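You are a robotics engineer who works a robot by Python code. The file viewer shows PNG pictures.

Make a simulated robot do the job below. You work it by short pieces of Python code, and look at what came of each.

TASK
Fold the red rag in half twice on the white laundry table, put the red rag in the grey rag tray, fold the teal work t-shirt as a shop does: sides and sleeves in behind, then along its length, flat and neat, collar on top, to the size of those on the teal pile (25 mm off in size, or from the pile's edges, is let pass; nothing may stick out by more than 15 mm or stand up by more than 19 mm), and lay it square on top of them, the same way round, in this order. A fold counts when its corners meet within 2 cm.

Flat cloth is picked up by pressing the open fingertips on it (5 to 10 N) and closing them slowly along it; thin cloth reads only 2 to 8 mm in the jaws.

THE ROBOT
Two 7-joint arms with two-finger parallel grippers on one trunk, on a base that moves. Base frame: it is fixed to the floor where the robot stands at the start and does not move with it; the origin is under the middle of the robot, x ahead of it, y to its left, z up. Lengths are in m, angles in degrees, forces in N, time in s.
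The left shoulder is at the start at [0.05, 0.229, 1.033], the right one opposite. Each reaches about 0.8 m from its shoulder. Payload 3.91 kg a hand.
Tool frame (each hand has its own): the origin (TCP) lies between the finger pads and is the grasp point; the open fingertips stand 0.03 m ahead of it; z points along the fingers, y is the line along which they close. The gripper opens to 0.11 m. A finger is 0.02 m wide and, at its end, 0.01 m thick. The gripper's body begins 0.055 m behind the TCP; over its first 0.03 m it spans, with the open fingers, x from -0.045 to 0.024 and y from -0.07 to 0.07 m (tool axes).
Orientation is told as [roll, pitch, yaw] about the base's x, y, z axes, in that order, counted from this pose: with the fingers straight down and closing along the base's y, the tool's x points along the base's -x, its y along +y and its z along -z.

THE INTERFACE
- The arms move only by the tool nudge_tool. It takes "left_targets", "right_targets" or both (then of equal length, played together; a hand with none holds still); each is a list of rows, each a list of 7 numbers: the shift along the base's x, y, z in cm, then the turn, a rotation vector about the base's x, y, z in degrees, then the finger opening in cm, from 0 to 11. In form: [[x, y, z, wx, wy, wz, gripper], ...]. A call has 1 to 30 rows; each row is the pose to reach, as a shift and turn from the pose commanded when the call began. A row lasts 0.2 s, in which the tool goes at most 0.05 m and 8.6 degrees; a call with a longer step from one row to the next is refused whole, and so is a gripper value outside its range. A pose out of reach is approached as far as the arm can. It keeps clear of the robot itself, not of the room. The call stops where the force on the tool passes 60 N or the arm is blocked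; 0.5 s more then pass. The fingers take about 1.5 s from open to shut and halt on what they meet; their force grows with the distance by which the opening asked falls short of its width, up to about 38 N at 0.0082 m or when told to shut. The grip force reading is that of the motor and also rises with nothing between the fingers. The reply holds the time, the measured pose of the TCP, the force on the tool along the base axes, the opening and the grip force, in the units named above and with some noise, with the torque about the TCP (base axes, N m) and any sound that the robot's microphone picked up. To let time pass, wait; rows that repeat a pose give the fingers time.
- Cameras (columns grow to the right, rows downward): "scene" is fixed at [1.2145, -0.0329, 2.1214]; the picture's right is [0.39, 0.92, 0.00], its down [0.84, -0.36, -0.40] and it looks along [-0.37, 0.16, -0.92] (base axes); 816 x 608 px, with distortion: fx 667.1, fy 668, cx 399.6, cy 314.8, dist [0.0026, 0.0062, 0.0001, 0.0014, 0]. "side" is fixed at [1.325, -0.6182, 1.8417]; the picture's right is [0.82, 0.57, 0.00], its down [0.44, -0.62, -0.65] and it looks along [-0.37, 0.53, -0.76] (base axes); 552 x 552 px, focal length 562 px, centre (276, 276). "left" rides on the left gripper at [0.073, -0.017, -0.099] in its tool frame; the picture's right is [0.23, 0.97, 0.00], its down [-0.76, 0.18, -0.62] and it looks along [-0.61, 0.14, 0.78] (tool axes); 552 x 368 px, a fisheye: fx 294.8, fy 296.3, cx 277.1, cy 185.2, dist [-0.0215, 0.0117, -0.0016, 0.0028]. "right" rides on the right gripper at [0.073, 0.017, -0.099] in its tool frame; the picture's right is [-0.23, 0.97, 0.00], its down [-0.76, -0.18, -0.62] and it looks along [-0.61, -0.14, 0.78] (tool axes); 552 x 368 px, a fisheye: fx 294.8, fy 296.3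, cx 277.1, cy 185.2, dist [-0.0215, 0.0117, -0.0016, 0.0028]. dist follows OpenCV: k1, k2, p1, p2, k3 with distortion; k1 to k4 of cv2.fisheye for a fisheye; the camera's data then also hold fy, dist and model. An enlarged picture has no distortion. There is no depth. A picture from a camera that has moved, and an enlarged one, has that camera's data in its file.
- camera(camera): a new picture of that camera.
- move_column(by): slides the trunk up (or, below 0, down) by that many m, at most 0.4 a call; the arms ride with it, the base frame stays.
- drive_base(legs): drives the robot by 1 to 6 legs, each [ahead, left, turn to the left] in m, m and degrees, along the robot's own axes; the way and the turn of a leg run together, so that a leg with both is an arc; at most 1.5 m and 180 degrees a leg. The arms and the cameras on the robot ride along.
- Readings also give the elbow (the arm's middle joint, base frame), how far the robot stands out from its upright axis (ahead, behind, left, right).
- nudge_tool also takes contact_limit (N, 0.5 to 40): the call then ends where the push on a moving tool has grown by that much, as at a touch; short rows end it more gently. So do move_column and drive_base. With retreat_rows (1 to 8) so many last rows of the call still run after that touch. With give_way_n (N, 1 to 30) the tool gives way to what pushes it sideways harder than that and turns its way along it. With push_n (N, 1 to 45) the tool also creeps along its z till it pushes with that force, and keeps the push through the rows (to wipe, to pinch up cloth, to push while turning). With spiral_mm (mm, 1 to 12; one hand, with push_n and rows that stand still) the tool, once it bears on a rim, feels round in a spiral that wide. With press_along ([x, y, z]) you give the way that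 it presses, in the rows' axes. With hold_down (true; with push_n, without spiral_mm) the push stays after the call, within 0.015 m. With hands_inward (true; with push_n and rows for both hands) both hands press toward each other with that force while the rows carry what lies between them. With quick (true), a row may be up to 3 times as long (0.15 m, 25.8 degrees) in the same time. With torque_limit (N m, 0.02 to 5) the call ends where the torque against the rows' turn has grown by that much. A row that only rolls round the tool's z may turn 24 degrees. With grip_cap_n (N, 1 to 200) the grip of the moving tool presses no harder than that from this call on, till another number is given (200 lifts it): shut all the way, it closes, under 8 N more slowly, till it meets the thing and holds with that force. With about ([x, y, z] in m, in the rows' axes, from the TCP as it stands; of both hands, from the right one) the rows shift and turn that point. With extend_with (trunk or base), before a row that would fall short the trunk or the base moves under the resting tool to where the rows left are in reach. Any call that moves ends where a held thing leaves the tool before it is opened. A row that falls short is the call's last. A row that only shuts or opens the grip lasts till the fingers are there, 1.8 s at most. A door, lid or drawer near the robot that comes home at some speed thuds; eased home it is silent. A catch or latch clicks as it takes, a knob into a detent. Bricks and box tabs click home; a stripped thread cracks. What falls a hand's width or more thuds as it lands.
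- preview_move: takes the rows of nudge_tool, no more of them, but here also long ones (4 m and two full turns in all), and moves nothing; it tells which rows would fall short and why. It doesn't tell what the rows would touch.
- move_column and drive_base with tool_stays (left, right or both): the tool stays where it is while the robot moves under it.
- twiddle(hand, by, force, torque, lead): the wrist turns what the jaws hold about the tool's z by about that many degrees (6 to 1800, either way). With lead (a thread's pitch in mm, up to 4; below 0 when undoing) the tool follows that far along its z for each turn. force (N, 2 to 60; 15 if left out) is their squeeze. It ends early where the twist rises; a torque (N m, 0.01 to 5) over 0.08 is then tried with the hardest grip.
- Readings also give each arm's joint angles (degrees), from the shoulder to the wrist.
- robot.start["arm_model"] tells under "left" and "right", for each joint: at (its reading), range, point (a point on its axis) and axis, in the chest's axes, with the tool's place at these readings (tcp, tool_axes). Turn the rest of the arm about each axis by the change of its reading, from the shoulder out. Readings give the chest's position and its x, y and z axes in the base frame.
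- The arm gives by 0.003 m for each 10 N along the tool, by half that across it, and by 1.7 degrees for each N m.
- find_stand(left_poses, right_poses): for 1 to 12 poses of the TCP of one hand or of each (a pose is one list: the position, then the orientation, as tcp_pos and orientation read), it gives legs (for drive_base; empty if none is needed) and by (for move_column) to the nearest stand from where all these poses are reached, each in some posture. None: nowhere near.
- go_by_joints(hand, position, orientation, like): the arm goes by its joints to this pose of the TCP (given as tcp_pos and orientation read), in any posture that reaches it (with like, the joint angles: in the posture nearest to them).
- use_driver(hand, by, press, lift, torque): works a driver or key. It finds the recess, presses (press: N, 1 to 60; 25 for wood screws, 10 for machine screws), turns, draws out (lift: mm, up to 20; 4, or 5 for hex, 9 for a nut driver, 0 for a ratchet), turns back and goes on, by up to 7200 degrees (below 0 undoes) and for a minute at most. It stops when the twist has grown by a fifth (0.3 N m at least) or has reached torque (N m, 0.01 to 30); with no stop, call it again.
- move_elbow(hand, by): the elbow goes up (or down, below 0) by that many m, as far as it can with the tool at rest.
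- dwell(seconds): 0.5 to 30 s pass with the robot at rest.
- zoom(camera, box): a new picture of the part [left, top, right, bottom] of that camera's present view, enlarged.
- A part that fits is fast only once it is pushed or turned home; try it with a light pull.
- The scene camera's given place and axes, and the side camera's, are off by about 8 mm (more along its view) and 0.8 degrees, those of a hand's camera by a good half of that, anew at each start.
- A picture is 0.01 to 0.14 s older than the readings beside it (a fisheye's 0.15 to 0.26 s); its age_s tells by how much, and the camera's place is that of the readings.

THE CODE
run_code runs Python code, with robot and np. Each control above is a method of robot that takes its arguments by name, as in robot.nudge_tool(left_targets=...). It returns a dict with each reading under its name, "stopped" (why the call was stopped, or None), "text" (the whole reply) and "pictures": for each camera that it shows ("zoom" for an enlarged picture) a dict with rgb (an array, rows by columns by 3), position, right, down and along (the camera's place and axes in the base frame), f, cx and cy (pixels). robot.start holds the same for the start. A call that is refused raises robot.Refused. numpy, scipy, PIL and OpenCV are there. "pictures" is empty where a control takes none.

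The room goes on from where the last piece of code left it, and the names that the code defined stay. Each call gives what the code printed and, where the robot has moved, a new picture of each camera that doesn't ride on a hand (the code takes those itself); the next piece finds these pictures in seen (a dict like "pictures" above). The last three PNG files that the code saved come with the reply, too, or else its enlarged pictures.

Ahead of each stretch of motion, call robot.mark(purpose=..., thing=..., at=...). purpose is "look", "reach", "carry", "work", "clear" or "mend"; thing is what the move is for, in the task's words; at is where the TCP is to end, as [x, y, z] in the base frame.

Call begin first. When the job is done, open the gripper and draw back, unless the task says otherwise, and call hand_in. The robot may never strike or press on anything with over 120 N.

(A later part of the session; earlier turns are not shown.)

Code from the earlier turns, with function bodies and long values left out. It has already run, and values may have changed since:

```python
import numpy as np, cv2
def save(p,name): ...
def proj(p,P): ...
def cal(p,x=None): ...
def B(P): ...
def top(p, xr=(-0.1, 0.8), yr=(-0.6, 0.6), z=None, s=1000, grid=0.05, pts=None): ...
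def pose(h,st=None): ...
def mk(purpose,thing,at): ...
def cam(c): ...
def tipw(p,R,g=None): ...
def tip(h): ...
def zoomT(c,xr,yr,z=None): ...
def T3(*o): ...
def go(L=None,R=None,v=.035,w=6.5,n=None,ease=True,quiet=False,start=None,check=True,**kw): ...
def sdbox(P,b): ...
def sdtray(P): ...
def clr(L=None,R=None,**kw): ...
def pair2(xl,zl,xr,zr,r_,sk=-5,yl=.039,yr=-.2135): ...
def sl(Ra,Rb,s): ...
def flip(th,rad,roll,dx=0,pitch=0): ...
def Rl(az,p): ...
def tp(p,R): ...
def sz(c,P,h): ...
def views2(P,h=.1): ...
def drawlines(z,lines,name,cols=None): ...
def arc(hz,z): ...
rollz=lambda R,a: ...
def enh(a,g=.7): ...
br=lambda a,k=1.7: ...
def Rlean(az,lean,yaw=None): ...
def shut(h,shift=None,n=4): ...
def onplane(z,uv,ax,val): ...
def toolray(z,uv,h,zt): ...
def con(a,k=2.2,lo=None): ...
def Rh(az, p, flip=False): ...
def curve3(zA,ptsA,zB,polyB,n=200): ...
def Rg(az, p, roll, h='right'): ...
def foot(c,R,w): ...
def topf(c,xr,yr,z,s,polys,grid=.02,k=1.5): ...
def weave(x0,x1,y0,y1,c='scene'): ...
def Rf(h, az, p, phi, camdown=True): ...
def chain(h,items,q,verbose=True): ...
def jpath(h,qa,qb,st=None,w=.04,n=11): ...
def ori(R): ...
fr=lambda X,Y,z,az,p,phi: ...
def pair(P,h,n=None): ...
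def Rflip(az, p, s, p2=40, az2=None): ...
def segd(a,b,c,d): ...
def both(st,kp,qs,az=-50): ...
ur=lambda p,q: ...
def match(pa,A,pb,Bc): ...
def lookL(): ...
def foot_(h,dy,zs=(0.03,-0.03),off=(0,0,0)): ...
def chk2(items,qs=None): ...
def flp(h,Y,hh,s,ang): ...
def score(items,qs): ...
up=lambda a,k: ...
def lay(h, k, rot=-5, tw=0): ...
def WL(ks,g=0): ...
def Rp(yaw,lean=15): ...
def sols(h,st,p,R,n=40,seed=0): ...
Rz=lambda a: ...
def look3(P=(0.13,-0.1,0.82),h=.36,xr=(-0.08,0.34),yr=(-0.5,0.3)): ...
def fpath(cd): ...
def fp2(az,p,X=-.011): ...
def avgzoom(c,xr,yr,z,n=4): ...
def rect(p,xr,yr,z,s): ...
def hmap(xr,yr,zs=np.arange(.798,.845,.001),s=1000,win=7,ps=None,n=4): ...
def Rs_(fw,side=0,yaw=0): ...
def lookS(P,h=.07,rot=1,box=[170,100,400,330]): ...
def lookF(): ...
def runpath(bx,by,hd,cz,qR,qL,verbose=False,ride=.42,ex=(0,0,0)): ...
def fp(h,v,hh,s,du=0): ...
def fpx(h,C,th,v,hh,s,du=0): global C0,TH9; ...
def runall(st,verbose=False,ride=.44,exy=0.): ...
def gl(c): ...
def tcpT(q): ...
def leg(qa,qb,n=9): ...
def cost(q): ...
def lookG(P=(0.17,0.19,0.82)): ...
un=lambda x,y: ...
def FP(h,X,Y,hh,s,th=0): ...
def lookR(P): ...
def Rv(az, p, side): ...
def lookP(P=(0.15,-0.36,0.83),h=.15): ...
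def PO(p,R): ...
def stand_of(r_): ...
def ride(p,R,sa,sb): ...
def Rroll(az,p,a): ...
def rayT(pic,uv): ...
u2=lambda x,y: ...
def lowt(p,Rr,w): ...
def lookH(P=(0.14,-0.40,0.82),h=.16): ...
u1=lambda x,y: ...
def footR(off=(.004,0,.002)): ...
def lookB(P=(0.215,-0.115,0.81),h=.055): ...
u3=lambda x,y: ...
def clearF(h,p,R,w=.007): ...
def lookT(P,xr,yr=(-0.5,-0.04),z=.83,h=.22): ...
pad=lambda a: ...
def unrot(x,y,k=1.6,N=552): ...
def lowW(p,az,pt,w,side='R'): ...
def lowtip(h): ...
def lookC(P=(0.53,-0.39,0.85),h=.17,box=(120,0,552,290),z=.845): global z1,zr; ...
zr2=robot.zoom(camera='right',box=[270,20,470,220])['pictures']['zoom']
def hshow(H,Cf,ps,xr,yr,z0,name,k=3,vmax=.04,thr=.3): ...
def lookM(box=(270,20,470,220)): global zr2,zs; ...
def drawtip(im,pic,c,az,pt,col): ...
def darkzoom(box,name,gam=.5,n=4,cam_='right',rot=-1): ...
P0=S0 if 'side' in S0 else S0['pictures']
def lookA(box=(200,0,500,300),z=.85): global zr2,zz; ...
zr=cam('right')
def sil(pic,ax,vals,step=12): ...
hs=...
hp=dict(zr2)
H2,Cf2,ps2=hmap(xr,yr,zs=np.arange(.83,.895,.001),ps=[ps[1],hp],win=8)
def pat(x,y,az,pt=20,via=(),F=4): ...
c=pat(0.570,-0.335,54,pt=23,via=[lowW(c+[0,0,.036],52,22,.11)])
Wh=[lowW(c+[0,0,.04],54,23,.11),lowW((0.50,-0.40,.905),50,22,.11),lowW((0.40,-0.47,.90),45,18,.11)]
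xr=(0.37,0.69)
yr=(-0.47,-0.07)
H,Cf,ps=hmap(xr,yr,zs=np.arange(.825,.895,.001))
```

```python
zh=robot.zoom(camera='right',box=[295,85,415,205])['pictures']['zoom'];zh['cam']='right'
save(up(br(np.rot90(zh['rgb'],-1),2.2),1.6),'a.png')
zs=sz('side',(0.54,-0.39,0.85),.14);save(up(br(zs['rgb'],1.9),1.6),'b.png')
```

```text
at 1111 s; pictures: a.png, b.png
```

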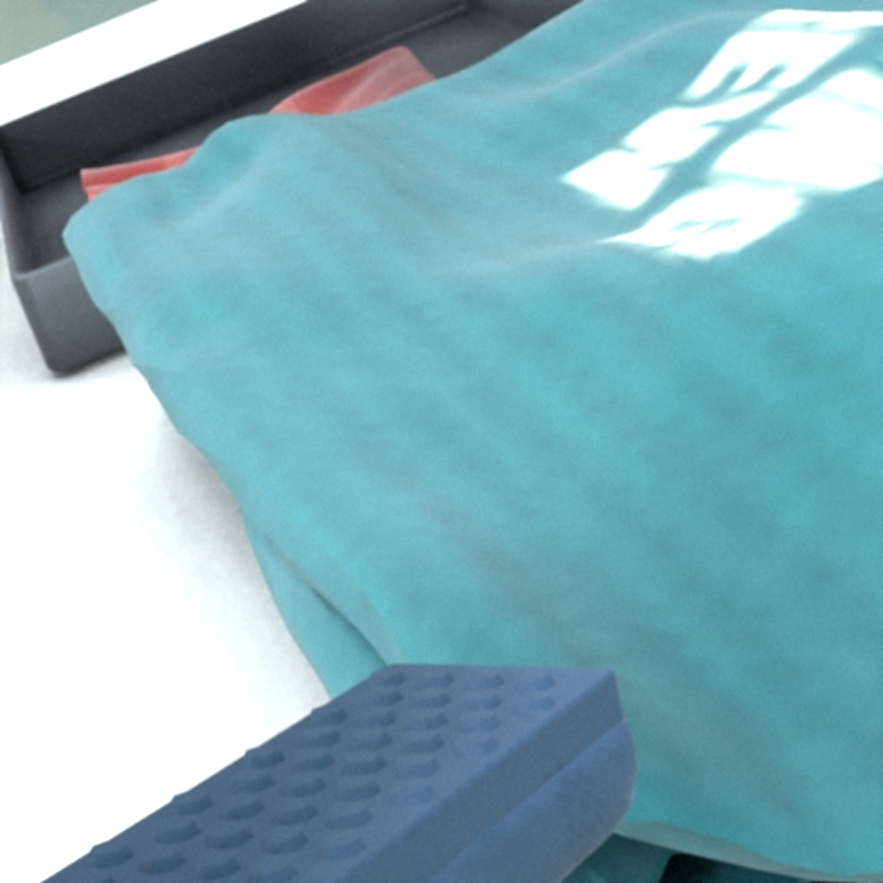

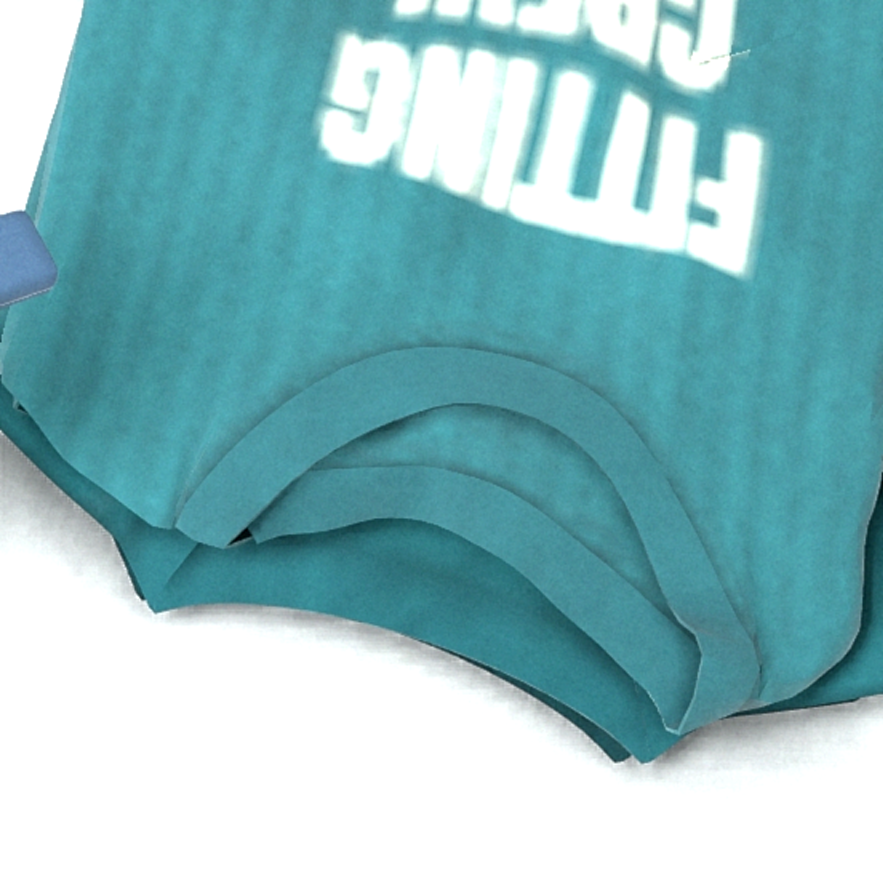

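```python
zh=robot.zoom(camera='right',box=[295,85-5,415,205-5])['pictures']['zoom'] if False else robot.zoom(camera='right',box=[290,85-0,410,205])['pictures']['zoom']
full=cam('right');u=np.array(proj(cal(full),B([(0.55,-0.40,0.855)]))).reshape(2);print(u)
zh=robot.zoom(camera='right',box=[u[0]-55,max(0,u[1]-55),u[0]+55,max(0,u[1]-55)+110])['pictures']['zoom'];zh['cam']='right'
save(up(br(np.rot90(zh['rgb'],-1),2.2),1.6),'a.png')
```

```text
[327.9324   3.3902]
at 1111 s; pictures: a.png
```

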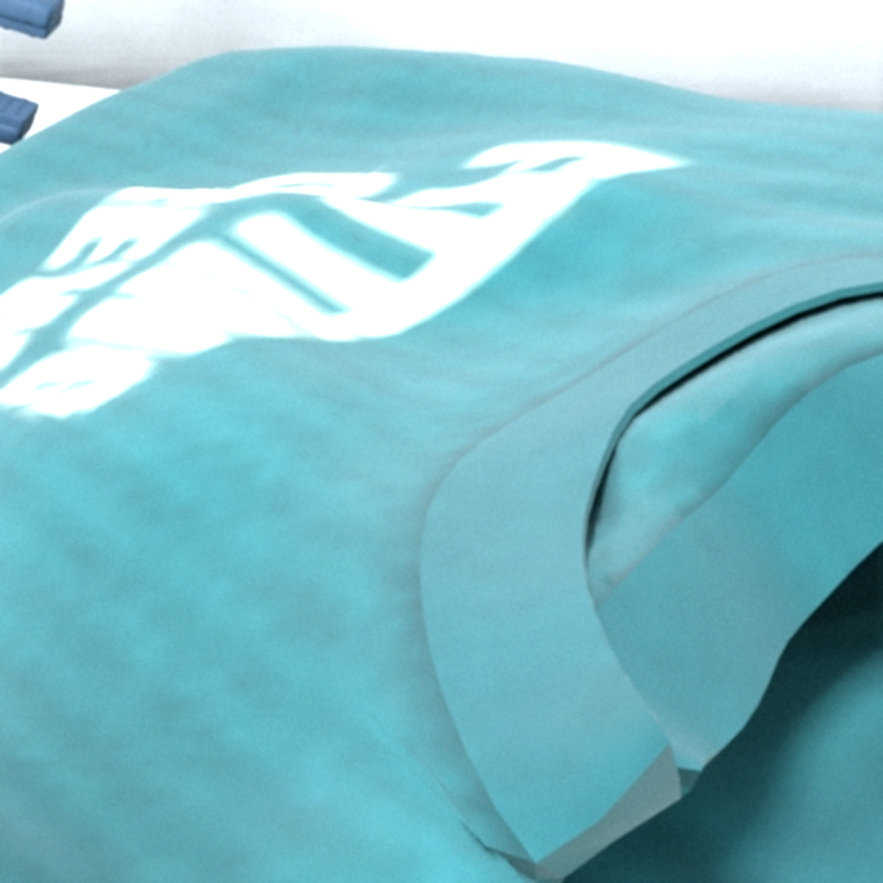

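```python
def uh(x,y): return unrot(x-365,y)
def us(x,y): return (x/1.6,y/1.6)
print('far apex',T3((zr2,uh(918,231)),(zs,us(700,640))))
print('far tip',T3((zr2,uh(963,262)),(zs,us(678,733))))
print('near band end',T3((zr2,uh(752,353)),(zs,us(172,527))))
front=[us(*p) for p in [(245,527),(290,482),(340,445),(400,417),(465,403),(520,412),(570,437),(610,480),(640,540),(665,595),(695,635)]]
P=curve3(zr2,[uh(*p) for p in [(760,285),(770,258),(790,245),(815,242),(850,247),(885,243)]],zs,front)
back=[us(*p) for p in [(258,543),(330,530),(400,518),(450,530),(510,565),(570,620),(630,680),(675,732)]]
P=curve3(zr2,[uh(*p) for p in [(798,308),(815,287),(840,277),(870,277),(920,273)]],zs,back)
# rag, final check
zz=zoomT('side',(0.36,0.64),(-0.08,0.22),.81);A=br(top(zz,(0.36,0.64),(-0.08,0.22),.81,2000,.02),1.6)
zz=zoomT('scene',(0.36,0.64),(-0.08,0.22),.81);save(np.hstack([A,br(top(zz,(0.36,0.64),(-0.08,0.22),.81,2000,.02),1.6)]),'a.png')
```

```text
far apex (array([ 0.6226, -0.4275,  0.8573]), array([0.0016, 0.0016]))
far tip (array([ 0.6227, -0.4474,  0.8388]), array([0.0009, 0.0009]))
near band end (array([ 0.4719, -0.4379,  0.8427]), array([0.0021, 0.0021]))
(178.125, 304.125) [167. 316.] [ 0.4959 -0.4338  0.8753] 0.0
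(161.25, 297.875) [302. 254.] [ 0.5493 -0.3784  0.8562] 0.0001
(153.125, 285.375) [344. 267.] [ 0.569  -0.3798  0.8596] 0.0001
(151.25, 269.75) [374. 292.] [ 0.5852 -0.3862  0.8566] 0.0002
(154.375, 247.875) [399. 336.] [ 0.6009 -0.3992  0.8481] 0.0
(151.875, 226.0) [418. 376.] [ 0.6125 -0.415   0.8497] 0.0001
(192.5, 280.375) [256. 325.] [ 0.5363 -0.4078  0.8292] 0.0
(179.375, 269.75) [286. 334.] [ 0.5505 -0.4121  0.8413] 0.0001
(173.125, 254.125) [319. 354.] [ 0.5674 -0.4168  0.8431] 0.0
(173.125, 235.375) [349. 381.] [ 0.5836 -0.423   0.8378] 0.0001
(170.625, 204.125) [395. 427.] [ 0.6079 -0.435   0.8336] 0.0
at 1111 s; pictures: a.png
```

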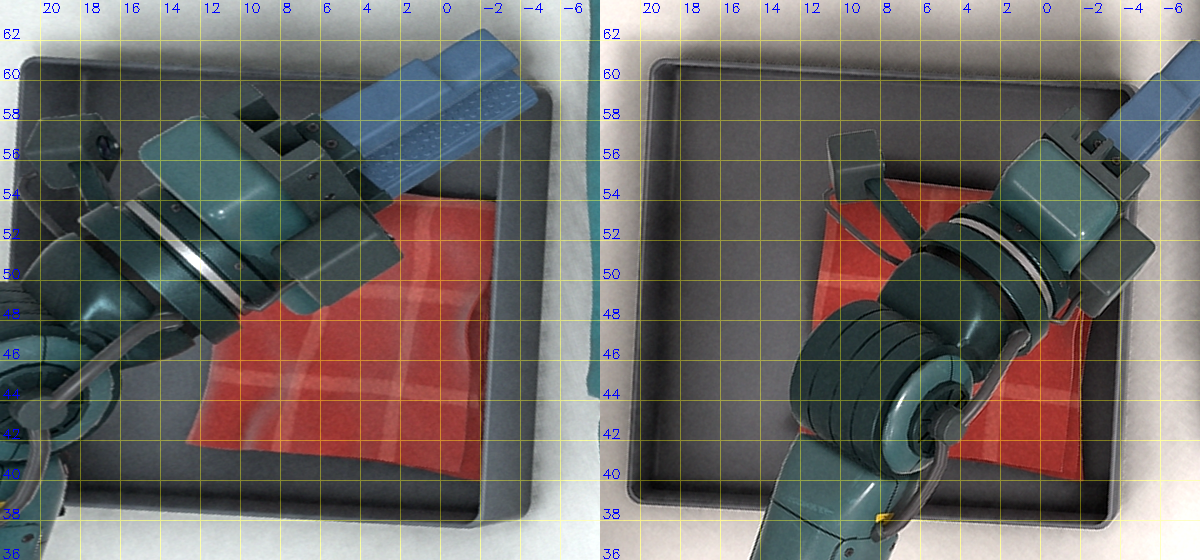

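```python
tl=tip('left');tr_=tip('right');RLn=pose('left')[1];RRn=pose('right')[1]
Lw=[tipw(tl+[-.03,.02,.05],RLn,.04),tipw(tl+[-.12,.05,.11],Rv(-35,33,'L'),.08),tipw((0.36,0.0,1.0),Rv(-25,33,'L'),.11)]
Rw=[tipw(tr_+[-.01,0,.015],RRn,.11),tipw(tr_+[-.04,0,.04],Rv(38,22,'R'),.11),tipw((0.34,-0.45,1.0),Rv(30,28,'R'),.11)]
clr(L=Lw,R=Rw)
mk('clear','teal work t-shirt',Lw[-1][0])
r=go(L=Lw,R=Rw,v=.035,w=6)
xr=(0.33,0.73);yr=(-0.5,0.24)
zz=zoomT('side',xr,yr,.84);save(br(top(zz,xr,yr,.84,1500,.02),1.6),'a.png')
zz=zoomT('scene',(0.36,0.64),(-0.08,0.22),.81);save(br(top(zz,(0.36,0.64),(-0.08,0.22),.81,2800,.02),1.6),'b.png')
save(np.hstack([P0['side']['rgb'],cam('side')['rgb']]),'c.png')
```

```text
clear {'left': {'body-tray': 0.027, 'fing-pile': 0.018, 'fing-tray': 0.028}, 'right': {}}
t 1113.9 stopped None robot [-0.151 -0.245 -2.65   1.005]
  left [0.3367 0.0105 1.0168] z [ 0.76 -0.35 -0.54] y [ 0.49 -0.23  0.84] w 0.1082 F [-0.1  0.   0.4] gf 0.2 elb [-0.01  0.28  1.02] [  95   80  -71  124 -100   57  118]
  right [ 0.3175 -0.4636  1.0148] z [ 0.77  0.44 -0.46] y [-0.4  -0.23 -0.89] w 0.1099 F [-0.2 -1.5 -0.5] gf 0.1 elb [-0.01 -0.77  1.02] [ 92  72 -72 127  74 -50 -58]
at 1114 s; pictures: scene, side, a.png, b.png, c.png
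```

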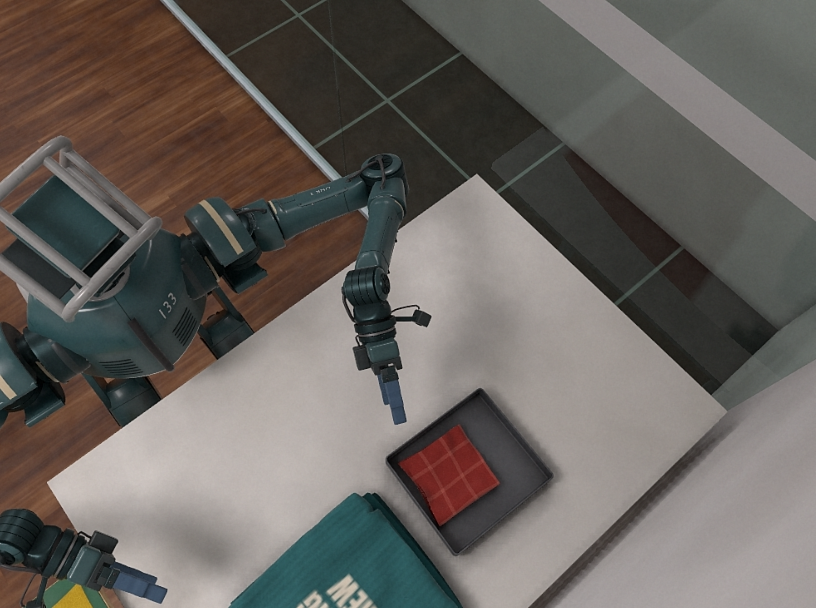

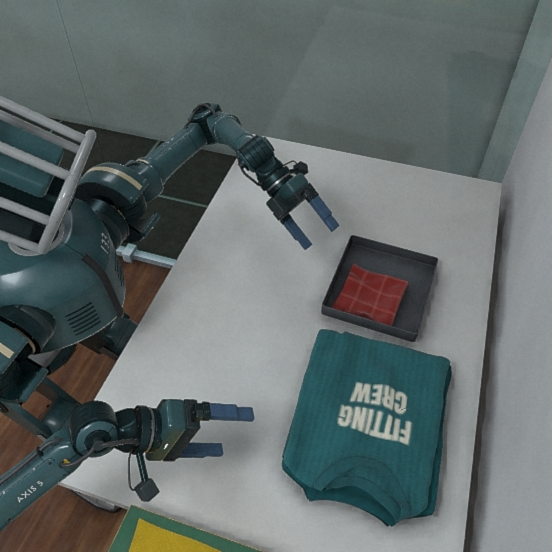

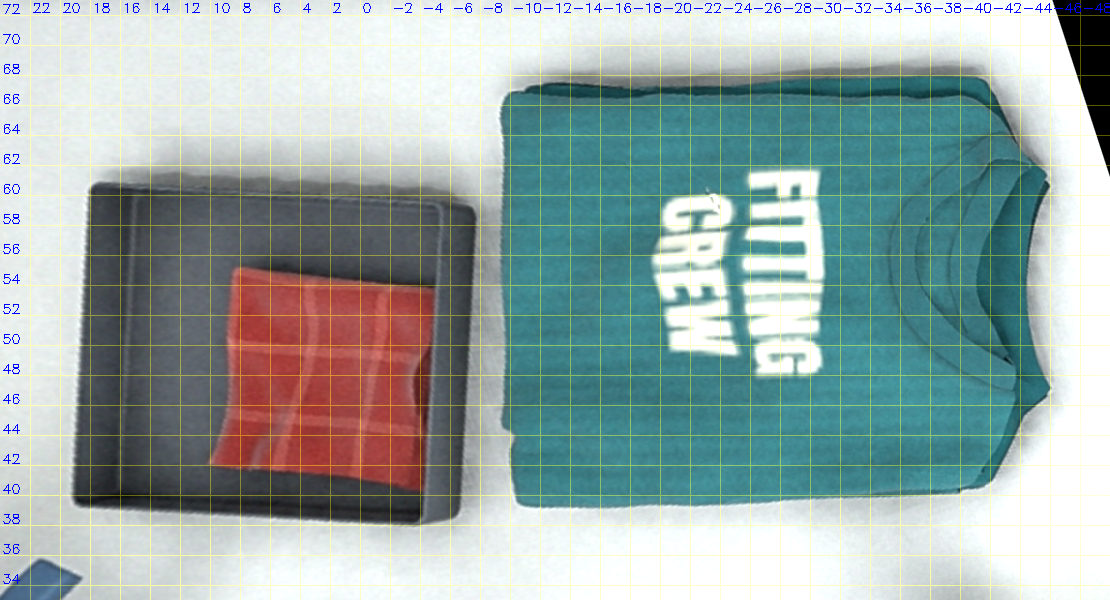

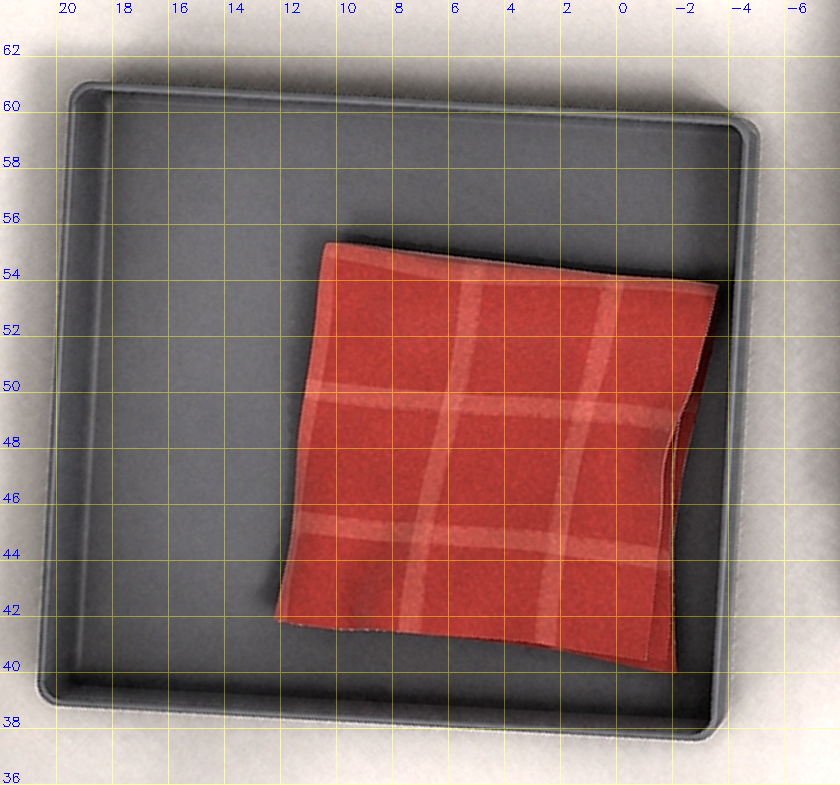

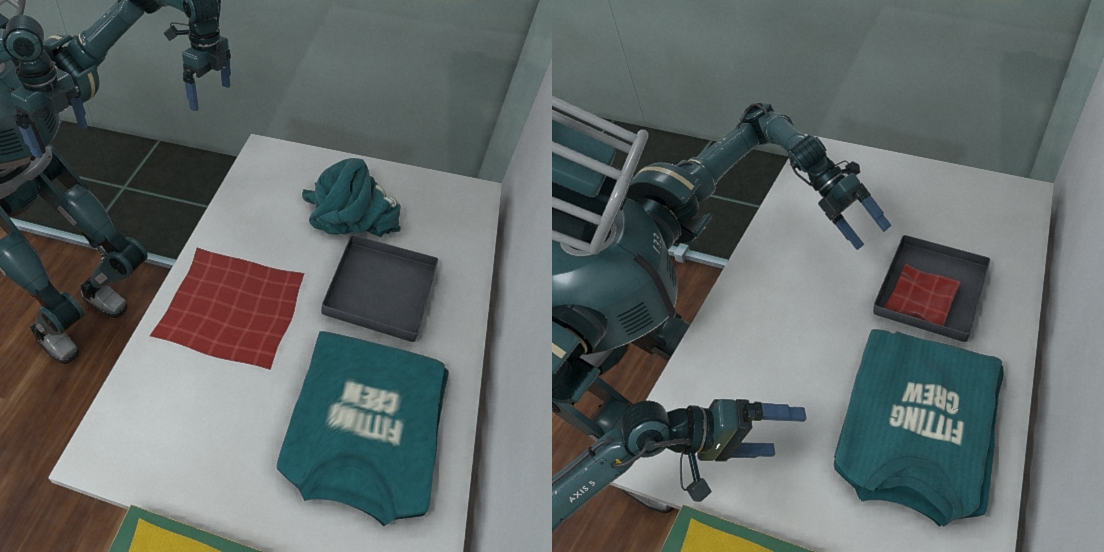

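Request:
hand_in()

```text
Handed in.
```

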